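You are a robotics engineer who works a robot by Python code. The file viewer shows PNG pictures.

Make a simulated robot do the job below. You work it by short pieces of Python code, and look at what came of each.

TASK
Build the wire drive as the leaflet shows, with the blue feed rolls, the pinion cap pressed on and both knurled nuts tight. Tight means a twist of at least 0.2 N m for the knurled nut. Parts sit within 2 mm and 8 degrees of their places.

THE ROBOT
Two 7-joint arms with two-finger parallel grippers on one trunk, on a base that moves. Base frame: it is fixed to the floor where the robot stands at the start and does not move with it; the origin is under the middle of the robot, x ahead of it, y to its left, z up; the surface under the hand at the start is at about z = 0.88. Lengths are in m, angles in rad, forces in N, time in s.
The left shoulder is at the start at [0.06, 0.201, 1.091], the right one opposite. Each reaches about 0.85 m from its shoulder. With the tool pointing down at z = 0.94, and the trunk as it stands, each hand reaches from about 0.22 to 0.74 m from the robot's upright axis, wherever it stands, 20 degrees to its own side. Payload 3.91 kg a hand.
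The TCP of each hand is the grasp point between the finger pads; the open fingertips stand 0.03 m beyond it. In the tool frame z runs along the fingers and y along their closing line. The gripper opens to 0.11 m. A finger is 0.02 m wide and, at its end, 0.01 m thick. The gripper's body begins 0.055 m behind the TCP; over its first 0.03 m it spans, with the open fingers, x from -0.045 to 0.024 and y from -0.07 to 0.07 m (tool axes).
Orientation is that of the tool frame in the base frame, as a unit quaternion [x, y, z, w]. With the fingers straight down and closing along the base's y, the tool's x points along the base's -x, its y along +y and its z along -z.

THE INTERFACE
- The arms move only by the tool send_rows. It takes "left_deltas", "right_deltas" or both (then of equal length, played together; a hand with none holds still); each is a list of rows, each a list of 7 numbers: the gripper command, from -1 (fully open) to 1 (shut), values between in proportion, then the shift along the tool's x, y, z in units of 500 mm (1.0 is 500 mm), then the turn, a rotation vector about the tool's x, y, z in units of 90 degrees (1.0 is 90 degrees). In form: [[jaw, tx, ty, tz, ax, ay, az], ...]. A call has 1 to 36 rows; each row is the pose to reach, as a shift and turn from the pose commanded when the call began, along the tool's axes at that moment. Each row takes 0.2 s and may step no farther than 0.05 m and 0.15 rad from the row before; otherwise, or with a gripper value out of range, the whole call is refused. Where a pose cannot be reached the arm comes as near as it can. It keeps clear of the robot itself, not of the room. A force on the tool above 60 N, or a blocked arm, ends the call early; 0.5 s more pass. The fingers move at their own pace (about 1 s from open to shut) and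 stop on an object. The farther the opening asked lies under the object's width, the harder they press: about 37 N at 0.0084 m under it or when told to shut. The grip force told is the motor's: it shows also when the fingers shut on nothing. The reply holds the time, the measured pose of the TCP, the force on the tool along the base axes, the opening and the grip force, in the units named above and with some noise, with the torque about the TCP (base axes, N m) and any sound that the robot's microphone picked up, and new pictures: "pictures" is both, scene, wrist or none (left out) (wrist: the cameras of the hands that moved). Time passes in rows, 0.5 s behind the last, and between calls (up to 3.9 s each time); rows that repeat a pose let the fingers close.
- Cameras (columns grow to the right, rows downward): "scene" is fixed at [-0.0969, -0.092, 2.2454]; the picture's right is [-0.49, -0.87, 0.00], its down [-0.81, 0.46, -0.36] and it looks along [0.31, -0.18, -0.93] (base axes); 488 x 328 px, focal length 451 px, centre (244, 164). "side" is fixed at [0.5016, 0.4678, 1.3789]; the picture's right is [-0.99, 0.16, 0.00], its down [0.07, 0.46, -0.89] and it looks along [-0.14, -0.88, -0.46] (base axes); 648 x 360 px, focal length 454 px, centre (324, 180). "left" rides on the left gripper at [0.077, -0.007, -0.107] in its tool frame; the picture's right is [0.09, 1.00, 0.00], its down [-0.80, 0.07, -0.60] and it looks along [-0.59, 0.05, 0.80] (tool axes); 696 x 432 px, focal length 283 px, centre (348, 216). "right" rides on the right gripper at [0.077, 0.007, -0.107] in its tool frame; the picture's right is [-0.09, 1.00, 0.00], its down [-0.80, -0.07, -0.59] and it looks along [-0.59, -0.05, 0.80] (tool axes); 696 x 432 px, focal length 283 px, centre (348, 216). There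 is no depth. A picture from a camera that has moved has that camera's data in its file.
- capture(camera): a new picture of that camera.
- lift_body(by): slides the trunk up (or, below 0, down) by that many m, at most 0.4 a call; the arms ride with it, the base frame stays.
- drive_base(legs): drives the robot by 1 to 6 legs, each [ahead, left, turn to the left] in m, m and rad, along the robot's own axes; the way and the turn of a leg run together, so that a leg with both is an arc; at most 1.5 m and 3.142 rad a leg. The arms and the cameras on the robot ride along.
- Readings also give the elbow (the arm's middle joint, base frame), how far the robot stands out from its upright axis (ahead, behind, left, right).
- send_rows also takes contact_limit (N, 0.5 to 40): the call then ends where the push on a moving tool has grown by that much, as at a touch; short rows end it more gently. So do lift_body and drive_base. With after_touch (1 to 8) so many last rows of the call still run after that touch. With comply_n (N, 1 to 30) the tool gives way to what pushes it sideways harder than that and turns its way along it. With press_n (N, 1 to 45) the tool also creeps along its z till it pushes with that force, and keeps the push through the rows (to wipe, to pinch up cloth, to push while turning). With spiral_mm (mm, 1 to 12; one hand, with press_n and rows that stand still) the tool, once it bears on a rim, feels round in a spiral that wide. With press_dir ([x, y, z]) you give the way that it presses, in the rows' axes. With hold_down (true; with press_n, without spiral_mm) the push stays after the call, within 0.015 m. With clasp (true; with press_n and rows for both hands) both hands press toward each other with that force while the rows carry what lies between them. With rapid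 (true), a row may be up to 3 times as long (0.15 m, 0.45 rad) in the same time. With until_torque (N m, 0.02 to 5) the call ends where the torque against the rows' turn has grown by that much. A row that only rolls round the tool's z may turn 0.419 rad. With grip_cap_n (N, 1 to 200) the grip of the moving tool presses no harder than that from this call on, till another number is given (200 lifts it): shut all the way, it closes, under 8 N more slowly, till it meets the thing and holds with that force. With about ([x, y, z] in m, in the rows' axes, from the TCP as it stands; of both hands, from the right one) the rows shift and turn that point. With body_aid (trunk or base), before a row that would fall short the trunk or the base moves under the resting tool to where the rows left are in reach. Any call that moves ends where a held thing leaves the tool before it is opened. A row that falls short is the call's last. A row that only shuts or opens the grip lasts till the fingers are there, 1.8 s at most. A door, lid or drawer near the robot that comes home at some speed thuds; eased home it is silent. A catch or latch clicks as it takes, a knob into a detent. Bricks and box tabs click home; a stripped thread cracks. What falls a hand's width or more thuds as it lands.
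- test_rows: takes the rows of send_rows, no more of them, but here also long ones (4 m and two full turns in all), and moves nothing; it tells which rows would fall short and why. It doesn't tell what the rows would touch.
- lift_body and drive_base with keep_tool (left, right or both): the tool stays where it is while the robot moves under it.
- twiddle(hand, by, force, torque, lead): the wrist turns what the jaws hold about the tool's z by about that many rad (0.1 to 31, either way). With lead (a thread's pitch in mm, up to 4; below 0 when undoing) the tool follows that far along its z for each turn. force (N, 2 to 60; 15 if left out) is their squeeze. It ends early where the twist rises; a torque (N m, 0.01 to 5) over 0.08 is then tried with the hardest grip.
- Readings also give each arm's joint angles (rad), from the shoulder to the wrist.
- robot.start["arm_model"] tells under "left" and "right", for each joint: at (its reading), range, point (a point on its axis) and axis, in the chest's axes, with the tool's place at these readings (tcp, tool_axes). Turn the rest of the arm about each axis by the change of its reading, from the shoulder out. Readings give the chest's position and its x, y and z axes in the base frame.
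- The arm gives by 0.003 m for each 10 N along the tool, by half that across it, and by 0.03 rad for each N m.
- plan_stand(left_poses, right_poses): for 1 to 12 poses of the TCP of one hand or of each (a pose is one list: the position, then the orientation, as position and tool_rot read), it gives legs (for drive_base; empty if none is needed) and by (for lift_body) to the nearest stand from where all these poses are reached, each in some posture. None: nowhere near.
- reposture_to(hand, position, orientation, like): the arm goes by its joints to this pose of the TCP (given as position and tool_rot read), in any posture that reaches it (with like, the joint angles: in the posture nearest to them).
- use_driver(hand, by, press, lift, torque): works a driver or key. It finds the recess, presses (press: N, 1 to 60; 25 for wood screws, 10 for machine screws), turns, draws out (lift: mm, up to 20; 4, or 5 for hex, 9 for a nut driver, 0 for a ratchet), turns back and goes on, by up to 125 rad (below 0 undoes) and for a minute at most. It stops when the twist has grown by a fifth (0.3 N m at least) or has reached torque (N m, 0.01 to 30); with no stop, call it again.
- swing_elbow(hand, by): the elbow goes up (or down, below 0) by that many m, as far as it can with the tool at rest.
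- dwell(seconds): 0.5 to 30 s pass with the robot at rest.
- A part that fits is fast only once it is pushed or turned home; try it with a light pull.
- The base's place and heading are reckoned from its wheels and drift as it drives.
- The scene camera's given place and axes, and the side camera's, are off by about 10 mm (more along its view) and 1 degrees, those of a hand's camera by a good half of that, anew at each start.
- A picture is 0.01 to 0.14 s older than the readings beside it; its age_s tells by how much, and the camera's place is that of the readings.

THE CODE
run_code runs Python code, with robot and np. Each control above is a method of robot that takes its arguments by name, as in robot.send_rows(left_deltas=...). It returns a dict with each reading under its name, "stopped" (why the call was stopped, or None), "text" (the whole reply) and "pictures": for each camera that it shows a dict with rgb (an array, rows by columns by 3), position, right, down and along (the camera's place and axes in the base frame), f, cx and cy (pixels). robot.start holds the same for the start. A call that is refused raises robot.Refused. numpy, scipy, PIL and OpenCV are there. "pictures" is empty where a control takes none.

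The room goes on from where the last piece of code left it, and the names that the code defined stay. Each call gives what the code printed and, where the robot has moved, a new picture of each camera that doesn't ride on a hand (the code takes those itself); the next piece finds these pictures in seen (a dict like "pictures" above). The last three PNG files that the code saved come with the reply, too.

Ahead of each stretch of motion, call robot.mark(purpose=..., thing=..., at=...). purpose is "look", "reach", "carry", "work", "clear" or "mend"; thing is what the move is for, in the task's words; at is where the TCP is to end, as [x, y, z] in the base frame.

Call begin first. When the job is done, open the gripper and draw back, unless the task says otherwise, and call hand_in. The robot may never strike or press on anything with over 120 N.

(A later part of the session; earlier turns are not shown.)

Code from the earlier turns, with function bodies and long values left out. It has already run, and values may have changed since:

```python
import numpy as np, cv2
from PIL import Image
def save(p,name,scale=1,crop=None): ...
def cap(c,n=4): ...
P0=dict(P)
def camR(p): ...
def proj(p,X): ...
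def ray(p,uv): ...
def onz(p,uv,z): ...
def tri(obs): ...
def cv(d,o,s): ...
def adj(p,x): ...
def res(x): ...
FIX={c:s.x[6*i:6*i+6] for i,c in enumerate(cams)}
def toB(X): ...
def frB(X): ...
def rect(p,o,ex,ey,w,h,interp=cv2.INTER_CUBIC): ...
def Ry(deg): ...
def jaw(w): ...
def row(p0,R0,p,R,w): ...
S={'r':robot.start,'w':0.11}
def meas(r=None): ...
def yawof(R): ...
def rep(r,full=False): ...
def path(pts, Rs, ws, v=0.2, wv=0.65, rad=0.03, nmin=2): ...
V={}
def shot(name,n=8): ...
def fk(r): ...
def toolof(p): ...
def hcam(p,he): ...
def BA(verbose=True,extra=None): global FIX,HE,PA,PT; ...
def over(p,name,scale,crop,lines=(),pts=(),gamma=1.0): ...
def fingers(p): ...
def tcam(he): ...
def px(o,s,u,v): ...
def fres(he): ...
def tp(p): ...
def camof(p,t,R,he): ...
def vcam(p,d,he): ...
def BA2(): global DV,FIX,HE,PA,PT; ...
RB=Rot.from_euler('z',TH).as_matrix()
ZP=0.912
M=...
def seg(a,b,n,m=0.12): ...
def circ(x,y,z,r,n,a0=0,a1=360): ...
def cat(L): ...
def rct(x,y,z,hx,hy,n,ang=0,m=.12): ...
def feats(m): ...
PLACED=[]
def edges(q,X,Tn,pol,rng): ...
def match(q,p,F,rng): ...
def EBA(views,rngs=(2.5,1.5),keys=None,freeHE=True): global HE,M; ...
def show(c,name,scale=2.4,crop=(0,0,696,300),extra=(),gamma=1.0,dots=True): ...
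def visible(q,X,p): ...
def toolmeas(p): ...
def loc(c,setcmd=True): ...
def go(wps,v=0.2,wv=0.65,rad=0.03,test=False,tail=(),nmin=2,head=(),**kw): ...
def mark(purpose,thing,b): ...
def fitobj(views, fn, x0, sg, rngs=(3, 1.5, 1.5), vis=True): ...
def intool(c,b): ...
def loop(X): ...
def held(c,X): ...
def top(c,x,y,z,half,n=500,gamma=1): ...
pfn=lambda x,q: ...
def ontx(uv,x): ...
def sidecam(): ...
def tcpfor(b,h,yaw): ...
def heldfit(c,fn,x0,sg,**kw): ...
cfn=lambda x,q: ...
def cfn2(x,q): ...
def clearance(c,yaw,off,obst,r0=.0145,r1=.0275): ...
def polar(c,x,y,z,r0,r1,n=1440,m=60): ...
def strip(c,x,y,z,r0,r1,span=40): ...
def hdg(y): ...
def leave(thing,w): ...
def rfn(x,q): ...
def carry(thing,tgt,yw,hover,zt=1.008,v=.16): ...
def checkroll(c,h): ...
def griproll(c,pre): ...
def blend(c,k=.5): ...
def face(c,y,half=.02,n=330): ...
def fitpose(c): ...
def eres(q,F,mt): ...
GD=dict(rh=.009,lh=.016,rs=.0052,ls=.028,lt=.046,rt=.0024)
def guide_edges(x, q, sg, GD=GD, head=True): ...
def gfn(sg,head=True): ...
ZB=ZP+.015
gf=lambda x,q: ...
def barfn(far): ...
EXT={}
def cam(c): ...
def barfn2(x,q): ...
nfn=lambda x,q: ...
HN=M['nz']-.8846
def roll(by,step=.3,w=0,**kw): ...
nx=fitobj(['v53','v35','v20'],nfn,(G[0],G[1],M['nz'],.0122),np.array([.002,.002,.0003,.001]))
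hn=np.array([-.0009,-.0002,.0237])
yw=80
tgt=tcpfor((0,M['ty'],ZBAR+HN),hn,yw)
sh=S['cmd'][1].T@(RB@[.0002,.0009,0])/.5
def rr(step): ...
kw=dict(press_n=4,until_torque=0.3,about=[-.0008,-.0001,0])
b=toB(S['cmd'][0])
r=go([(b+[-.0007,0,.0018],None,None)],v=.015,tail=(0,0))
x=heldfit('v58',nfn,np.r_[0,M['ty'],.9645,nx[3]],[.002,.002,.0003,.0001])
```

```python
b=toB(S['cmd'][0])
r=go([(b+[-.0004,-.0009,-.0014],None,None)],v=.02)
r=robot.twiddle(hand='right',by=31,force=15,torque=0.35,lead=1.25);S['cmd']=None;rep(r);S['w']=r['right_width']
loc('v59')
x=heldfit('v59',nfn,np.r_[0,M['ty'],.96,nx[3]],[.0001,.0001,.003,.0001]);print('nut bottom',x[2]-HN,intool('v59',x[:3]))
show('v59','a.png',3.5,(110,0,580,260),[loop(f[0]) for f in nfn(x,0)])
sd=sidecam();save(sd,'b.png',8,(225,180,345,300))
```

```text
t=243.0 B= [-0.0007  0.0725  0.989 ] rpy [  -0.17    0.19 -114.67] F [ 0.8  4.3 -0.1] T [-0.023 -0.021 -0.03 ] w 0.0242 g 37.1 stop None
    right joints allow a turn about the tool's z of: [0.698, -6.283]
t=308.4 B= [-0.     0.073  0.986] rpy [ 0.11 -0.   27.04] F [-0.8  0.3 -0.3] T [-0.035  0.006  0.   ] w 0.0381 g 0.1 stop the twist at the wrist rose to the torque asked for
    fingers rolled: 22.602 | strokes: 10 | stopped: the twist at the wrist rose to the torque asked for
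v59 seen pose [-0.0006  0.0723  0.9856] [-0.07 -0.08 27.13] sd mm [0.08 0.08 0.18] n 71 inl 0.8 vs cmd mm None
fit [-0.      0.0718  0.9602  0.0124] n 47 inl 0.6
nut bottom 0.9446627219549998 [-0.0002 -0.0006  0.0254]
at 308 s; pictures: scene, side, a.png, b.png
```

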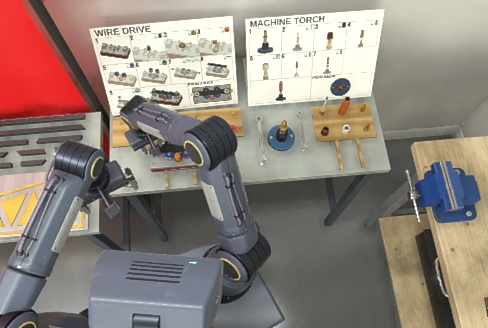

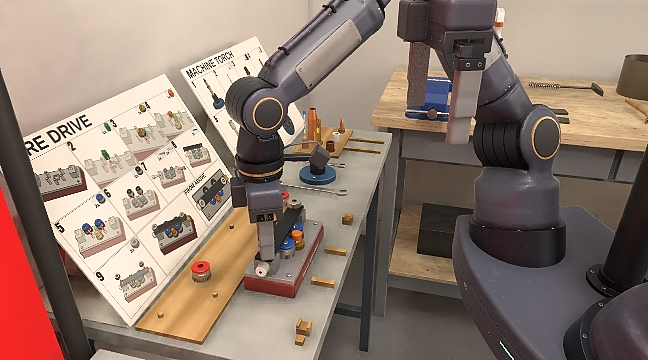

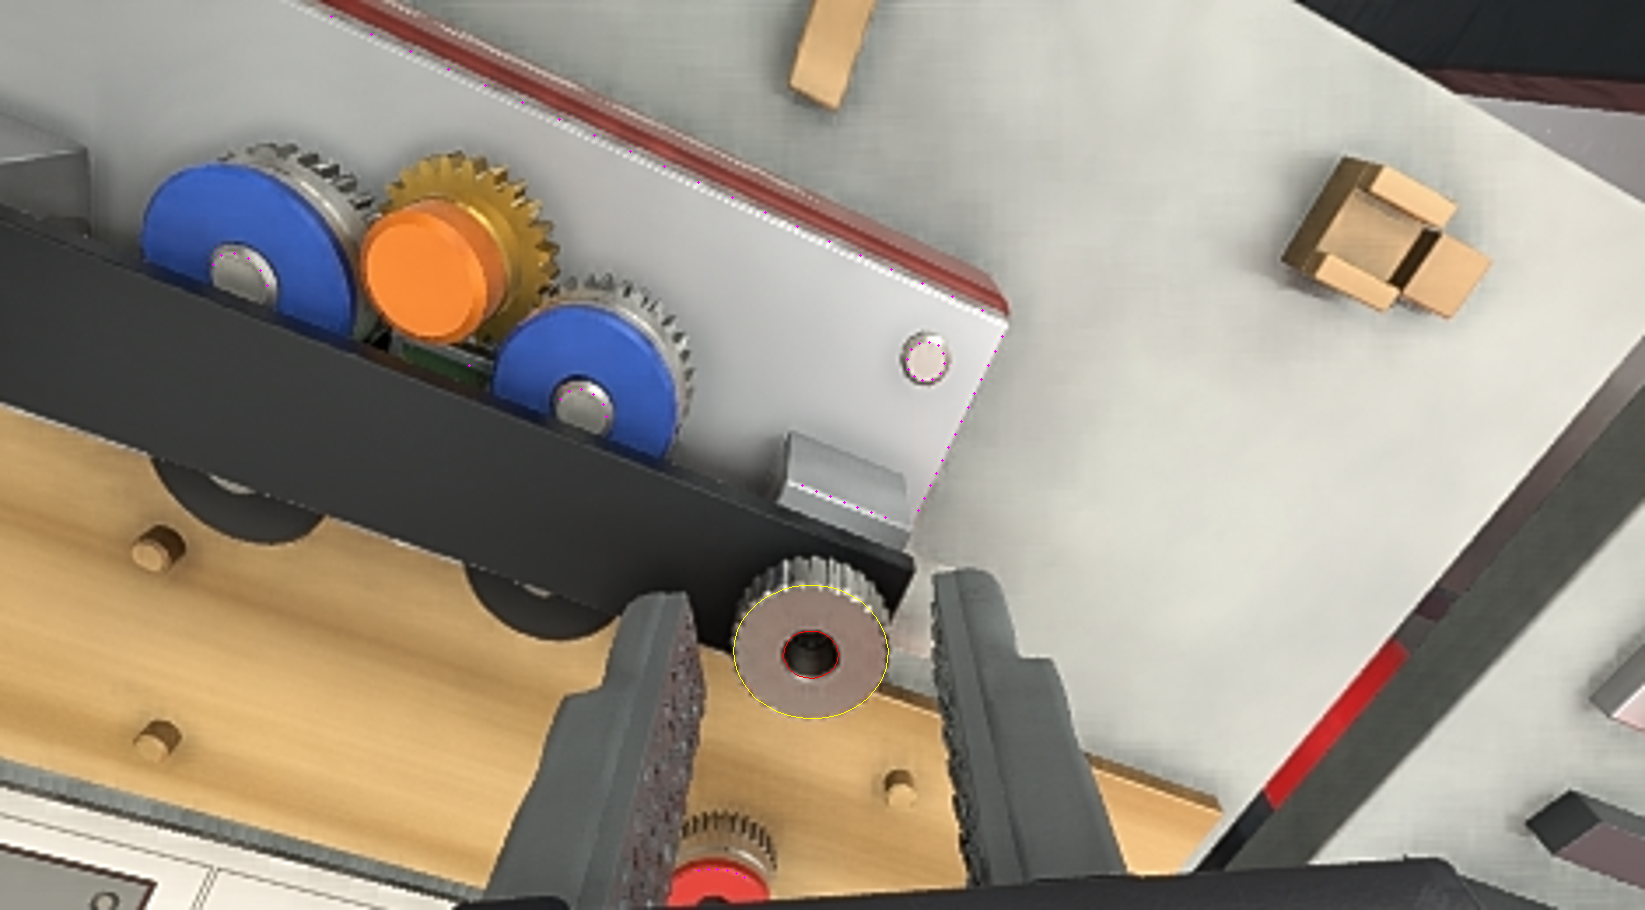

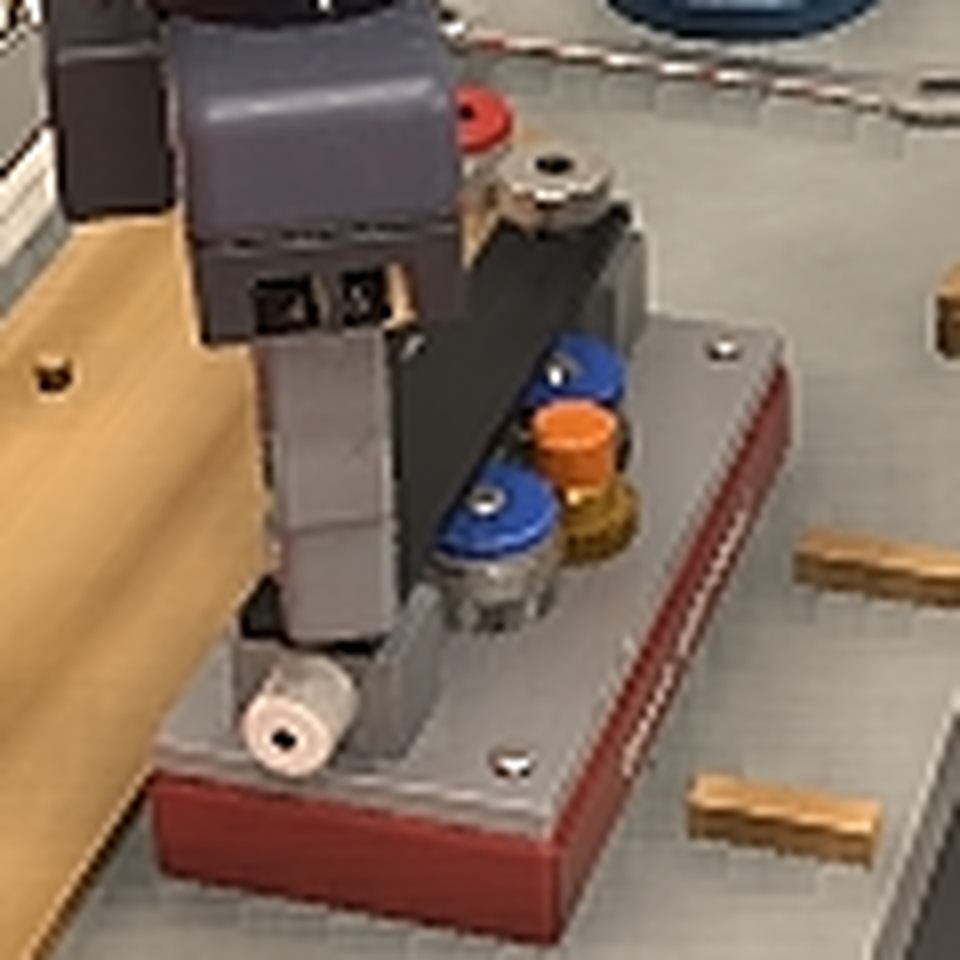

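```python
S['held']=None;PLACED.append((0,M['ty'],.014,ZP+.03,ZP+.049));b=toB(S['cmd'][0]);E=(-.025,0,1.09)
mark('clear','wire drive',E)
r=go([((b[0],b[1],1.04),None,0.05),(E,10,0.11)],v=0.14,rad=.025)
loc('v60')
show('v60','a.png',6,(200,40,480,220),dots=False)
sd=sidecam();save(sd,'b.png',8,(215,180,355,305))
EXT['sd']=sd
for sg,y in((-1,M['by1']),(1,-M['by1'])):
    f=lambda x,q:[e for i,e in enumerate(guide_edges(x,q,sg,GD,True)) if i in(2,5,7)]
    for c in(['v57'] if sg<0 else ['v52','v48']): print('guide',sg,c,end=' ');fitobj([c],f,(0,y,ZB-.0004,0,0),np.array([.001,.003,.0001,.01,.001]),vis=False)
bb=fitobj(['v60','v59','v57','v52'],lambda x,q:[seg((x[0]+.014-x[1]*-.05,-.05,x[2]),(x[0]+.014-x[1]*.05,.05,x[2]),30)+(0,),seg((x[0]-.014-x[1]*-.05,-.05,x[2]-.006),(x[0]-.014-x[1]*.05,.05,x[2]-.006),30)+(0,)],(0,0,.944),np.array([.002,.02,.002]))
Image.fromarray(top('v60',-.005,0,.935,.115,1500)[350:1150]).save('c.png')
```

```text
t=310.4 B= [-0.0261 -0.0004  1.0894] rpy [-0.2  -0.25 10.16] F [0.7 0.2 0.4] T [-0.034  0.029  0.02 ] w 0.1102 g 0.1 stop None
    right joints allow a turn about the tool's z of: [3.142, -3.665]
v60 seen pose [-0.0256 -0.      1.0881] [-0.19 -0.38 10.18] sd mm [0.14 0.16 0.16] n 189 inl 0.79 vs cmd mm [-0.56 -0.05 -1.93]
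guide -1 v57 fit [-0.0001  0.0829  0.9266 -0.0012 -0.    ] n 20 inl 0.7
guide 1 v52 fit [ 0.0001 -0.0833  0.9266 -0.0011  0.    ] n 20 inl 0.65
guide 1 v48 fit [ 0.     -0.0845  0.9266 -0.0016 -0.    ] n 22 inl 0.86
fit [ 0.0016 -0.0033  0.9417] n 118 inl 0.81
at 310 s; pictures: scene, side, a.png, b.png, c.png
```

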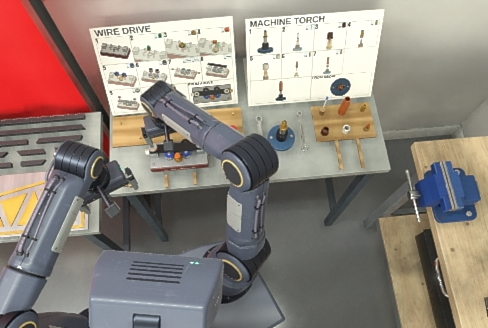

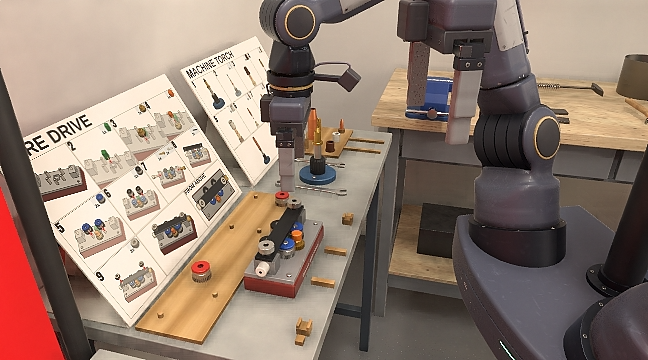

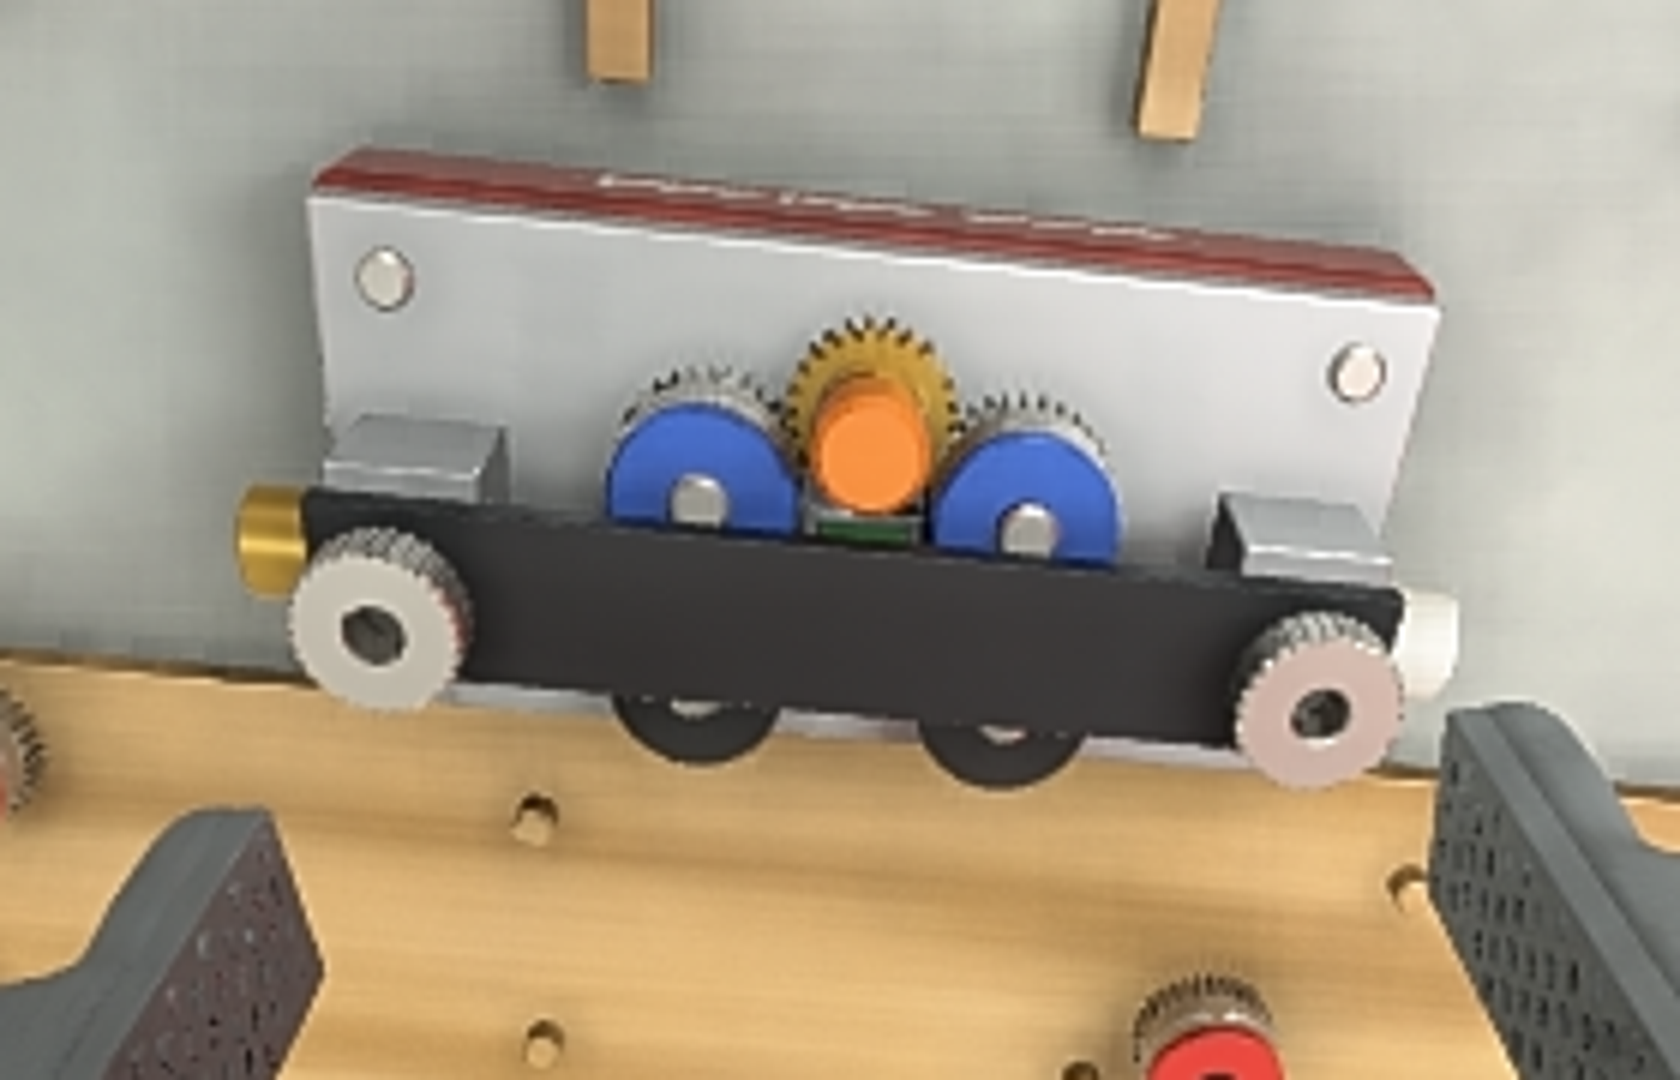

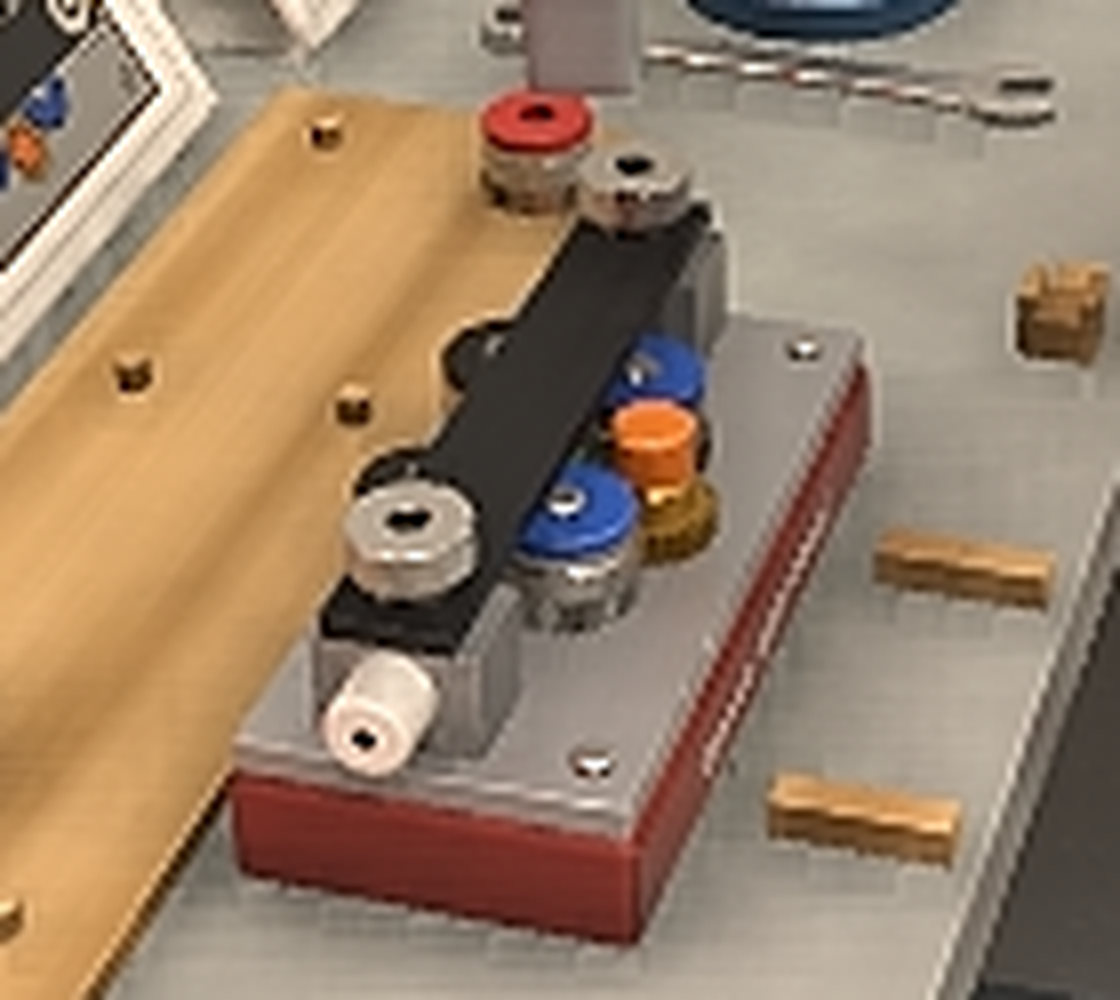

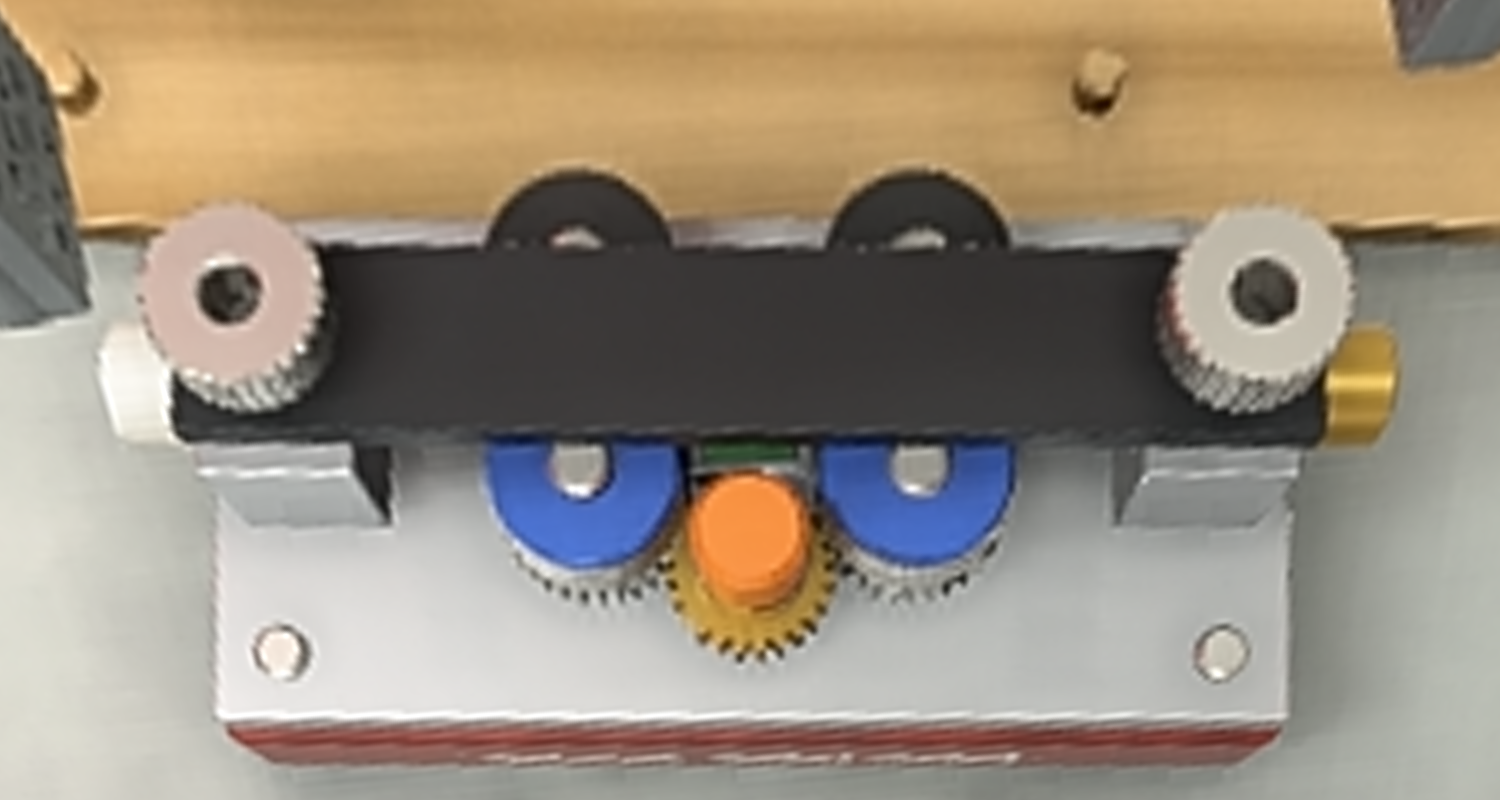

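```python
for y,vs in((-M['ty'],['v52','v60','sd']),(M['ty'],['v59','v60','sd'])):
    fitobj(vs,nfn,(0,y,.96,.0123),np.array([.001,.001,.002,.0005]),rngs=(1.5,1.2),vis=False)
def bf(x,q):
    cx_=toB(q['position'])[0];L=[]
    for s_ in(1,-1):
        z=x[2] if (cx_-s_*.014)*s_<0 else x[3]
        L.append(seg((x[0]+s_*.014+x[1]*.055,-.055,z),(x[0]+s_*.014-x[1]*.055,.055,z),40)+(0,))
    return L
for c in['v50','v53','v55','v57','v59','v60']: V[c]['placed']=[]
fitobj(['v50','v53','v55','v59','v60'],bf,(0,0,.944,.938),np.array([.002,.02,.002,.002]),rngs=(2,1.2,1.2))
Image.fromarray(np.hstack([face(sd,M['ty'],.04,700),face(adj(P0['side'],FIX['side']),M['ty'],.04,700)])).save('a.png')
sc=cap('scene',8);Image.fromarray(np.vstack([P0['side']['rgb'][90:210,270:410],sd['rgb'][90:210,270:410]]).astype(np.uint8)).resize((700,1200),Image.LANCZOS).save('b.png')
```

```text
fit [-0.     -0.0719  0.9604  0.0122] n 124 inl 0.77
fit [-0.0005  0.0715  0.961   0.0126] n 136 inl 0.82
fit [ 0.0002 -0.0046  0.9441  0.9394] n 331 inl 0.81
at 310 s; pictures: a.png, b.png
```

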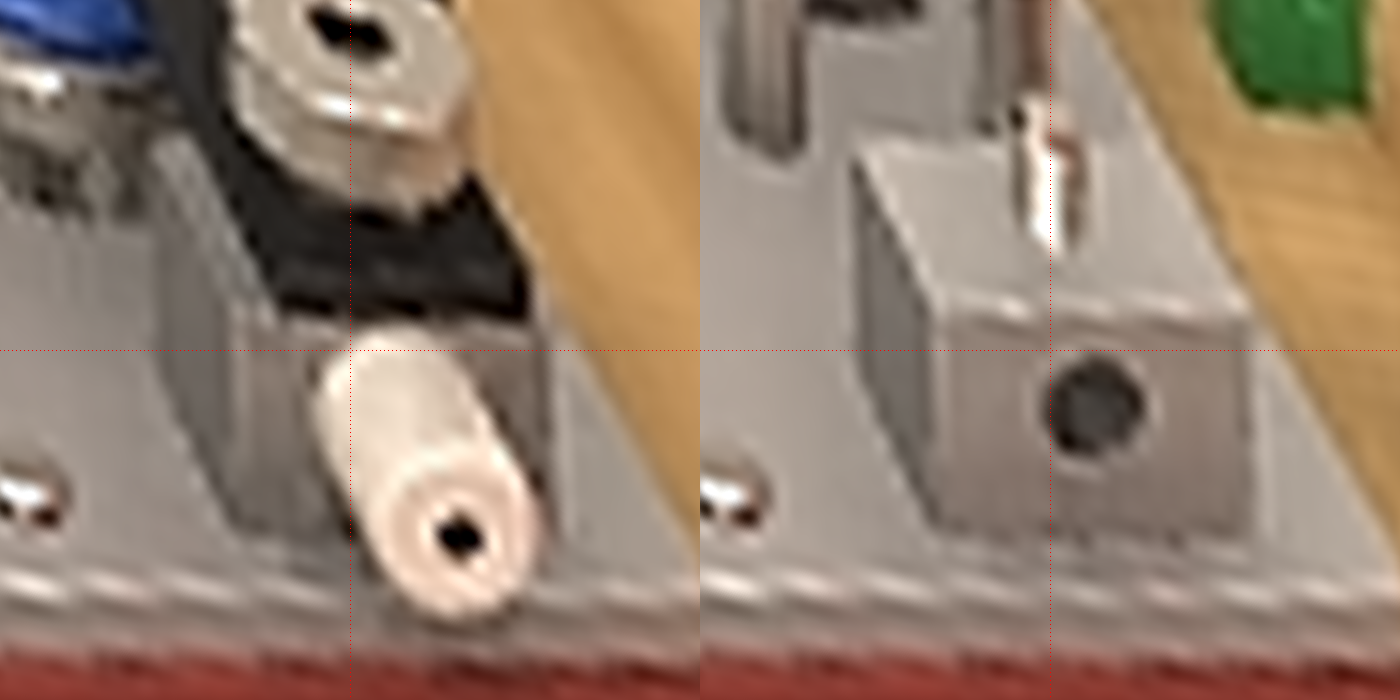

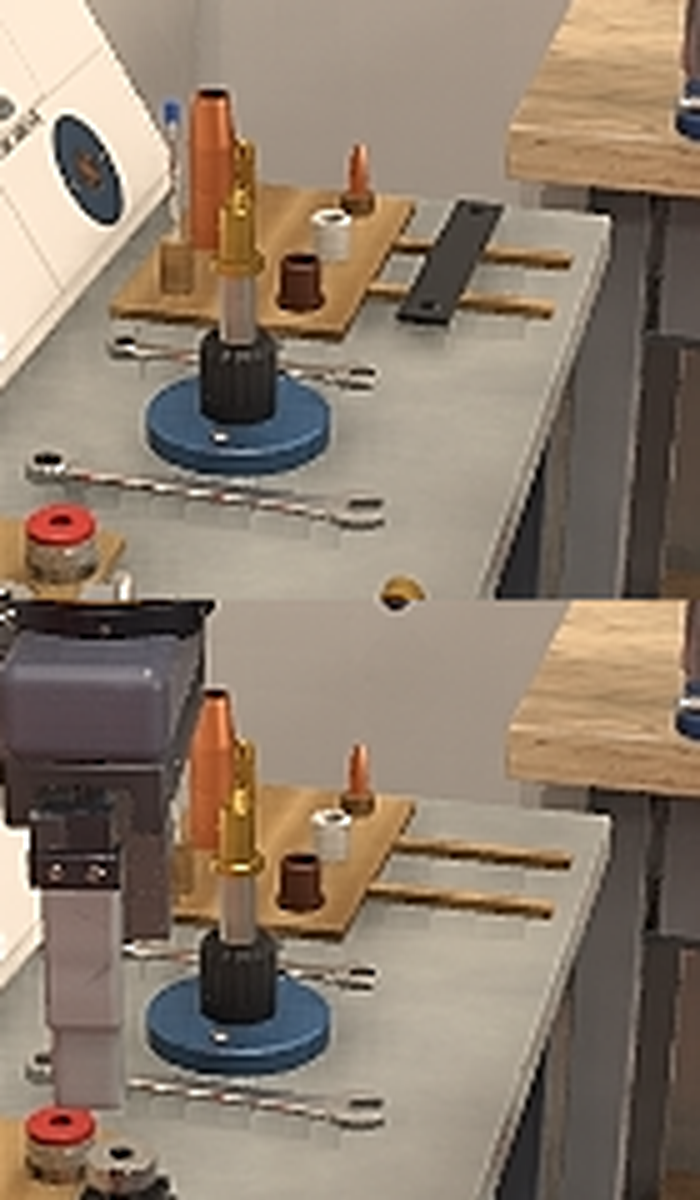

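```python
ims=[P0['side'],V['s1'],sd]
A=np.hstack([q['rgb'][100:150,300:325] for q in ims]).astype(np.uint8)
B=np.hstack([q['rgb'][88:138,315:375] for q in(P0['scene'],sc)]).astype(np.uint8)
Image.fromarray(np.hstack([A,B])).resize((195*8,400),Image.LANCZOS).save('a.png')
for c,uv in[('v0',(43/2,204/2)),('v40',(340/2.4,650/2.4))]: print(c,toB(onz(cam(c),uv,.97)))
print(toB(tri([(cam('v0'),(43/2,204/2)),(adj(P0['side'],FIX['side']),(270+211/5,90+93/5))])))
```

```text
v0 [ 0.103  -0.5527  0.97  ]
v40 [ 0.1056 -0.5489  0.97  ]
[ 0.104  -0.5518  0.9714]
at 310 s; pictures: a.png
```

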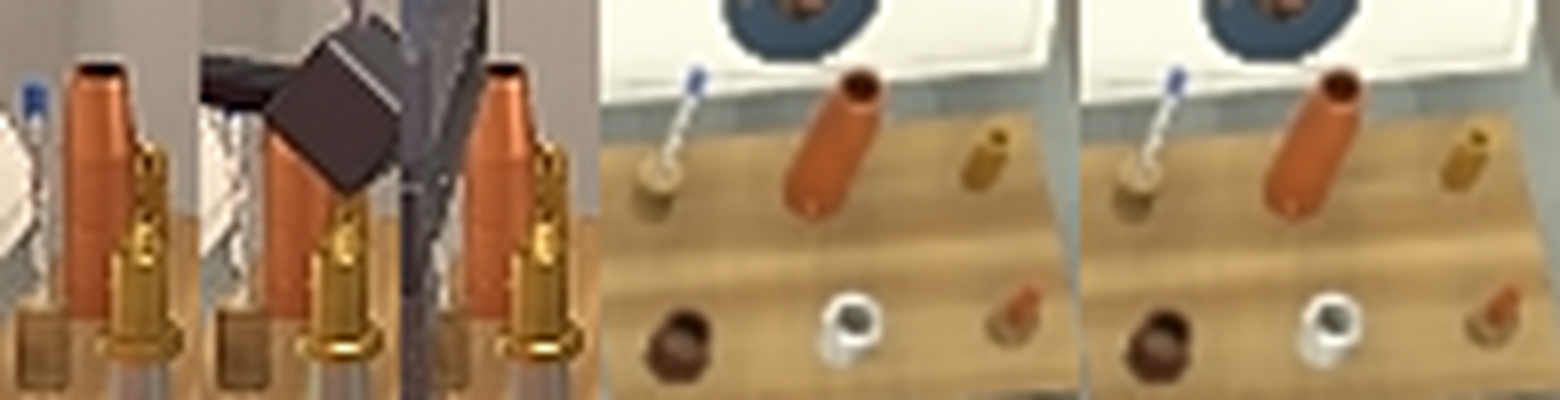

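Request:
hand_in()

```text
Handed in.
```

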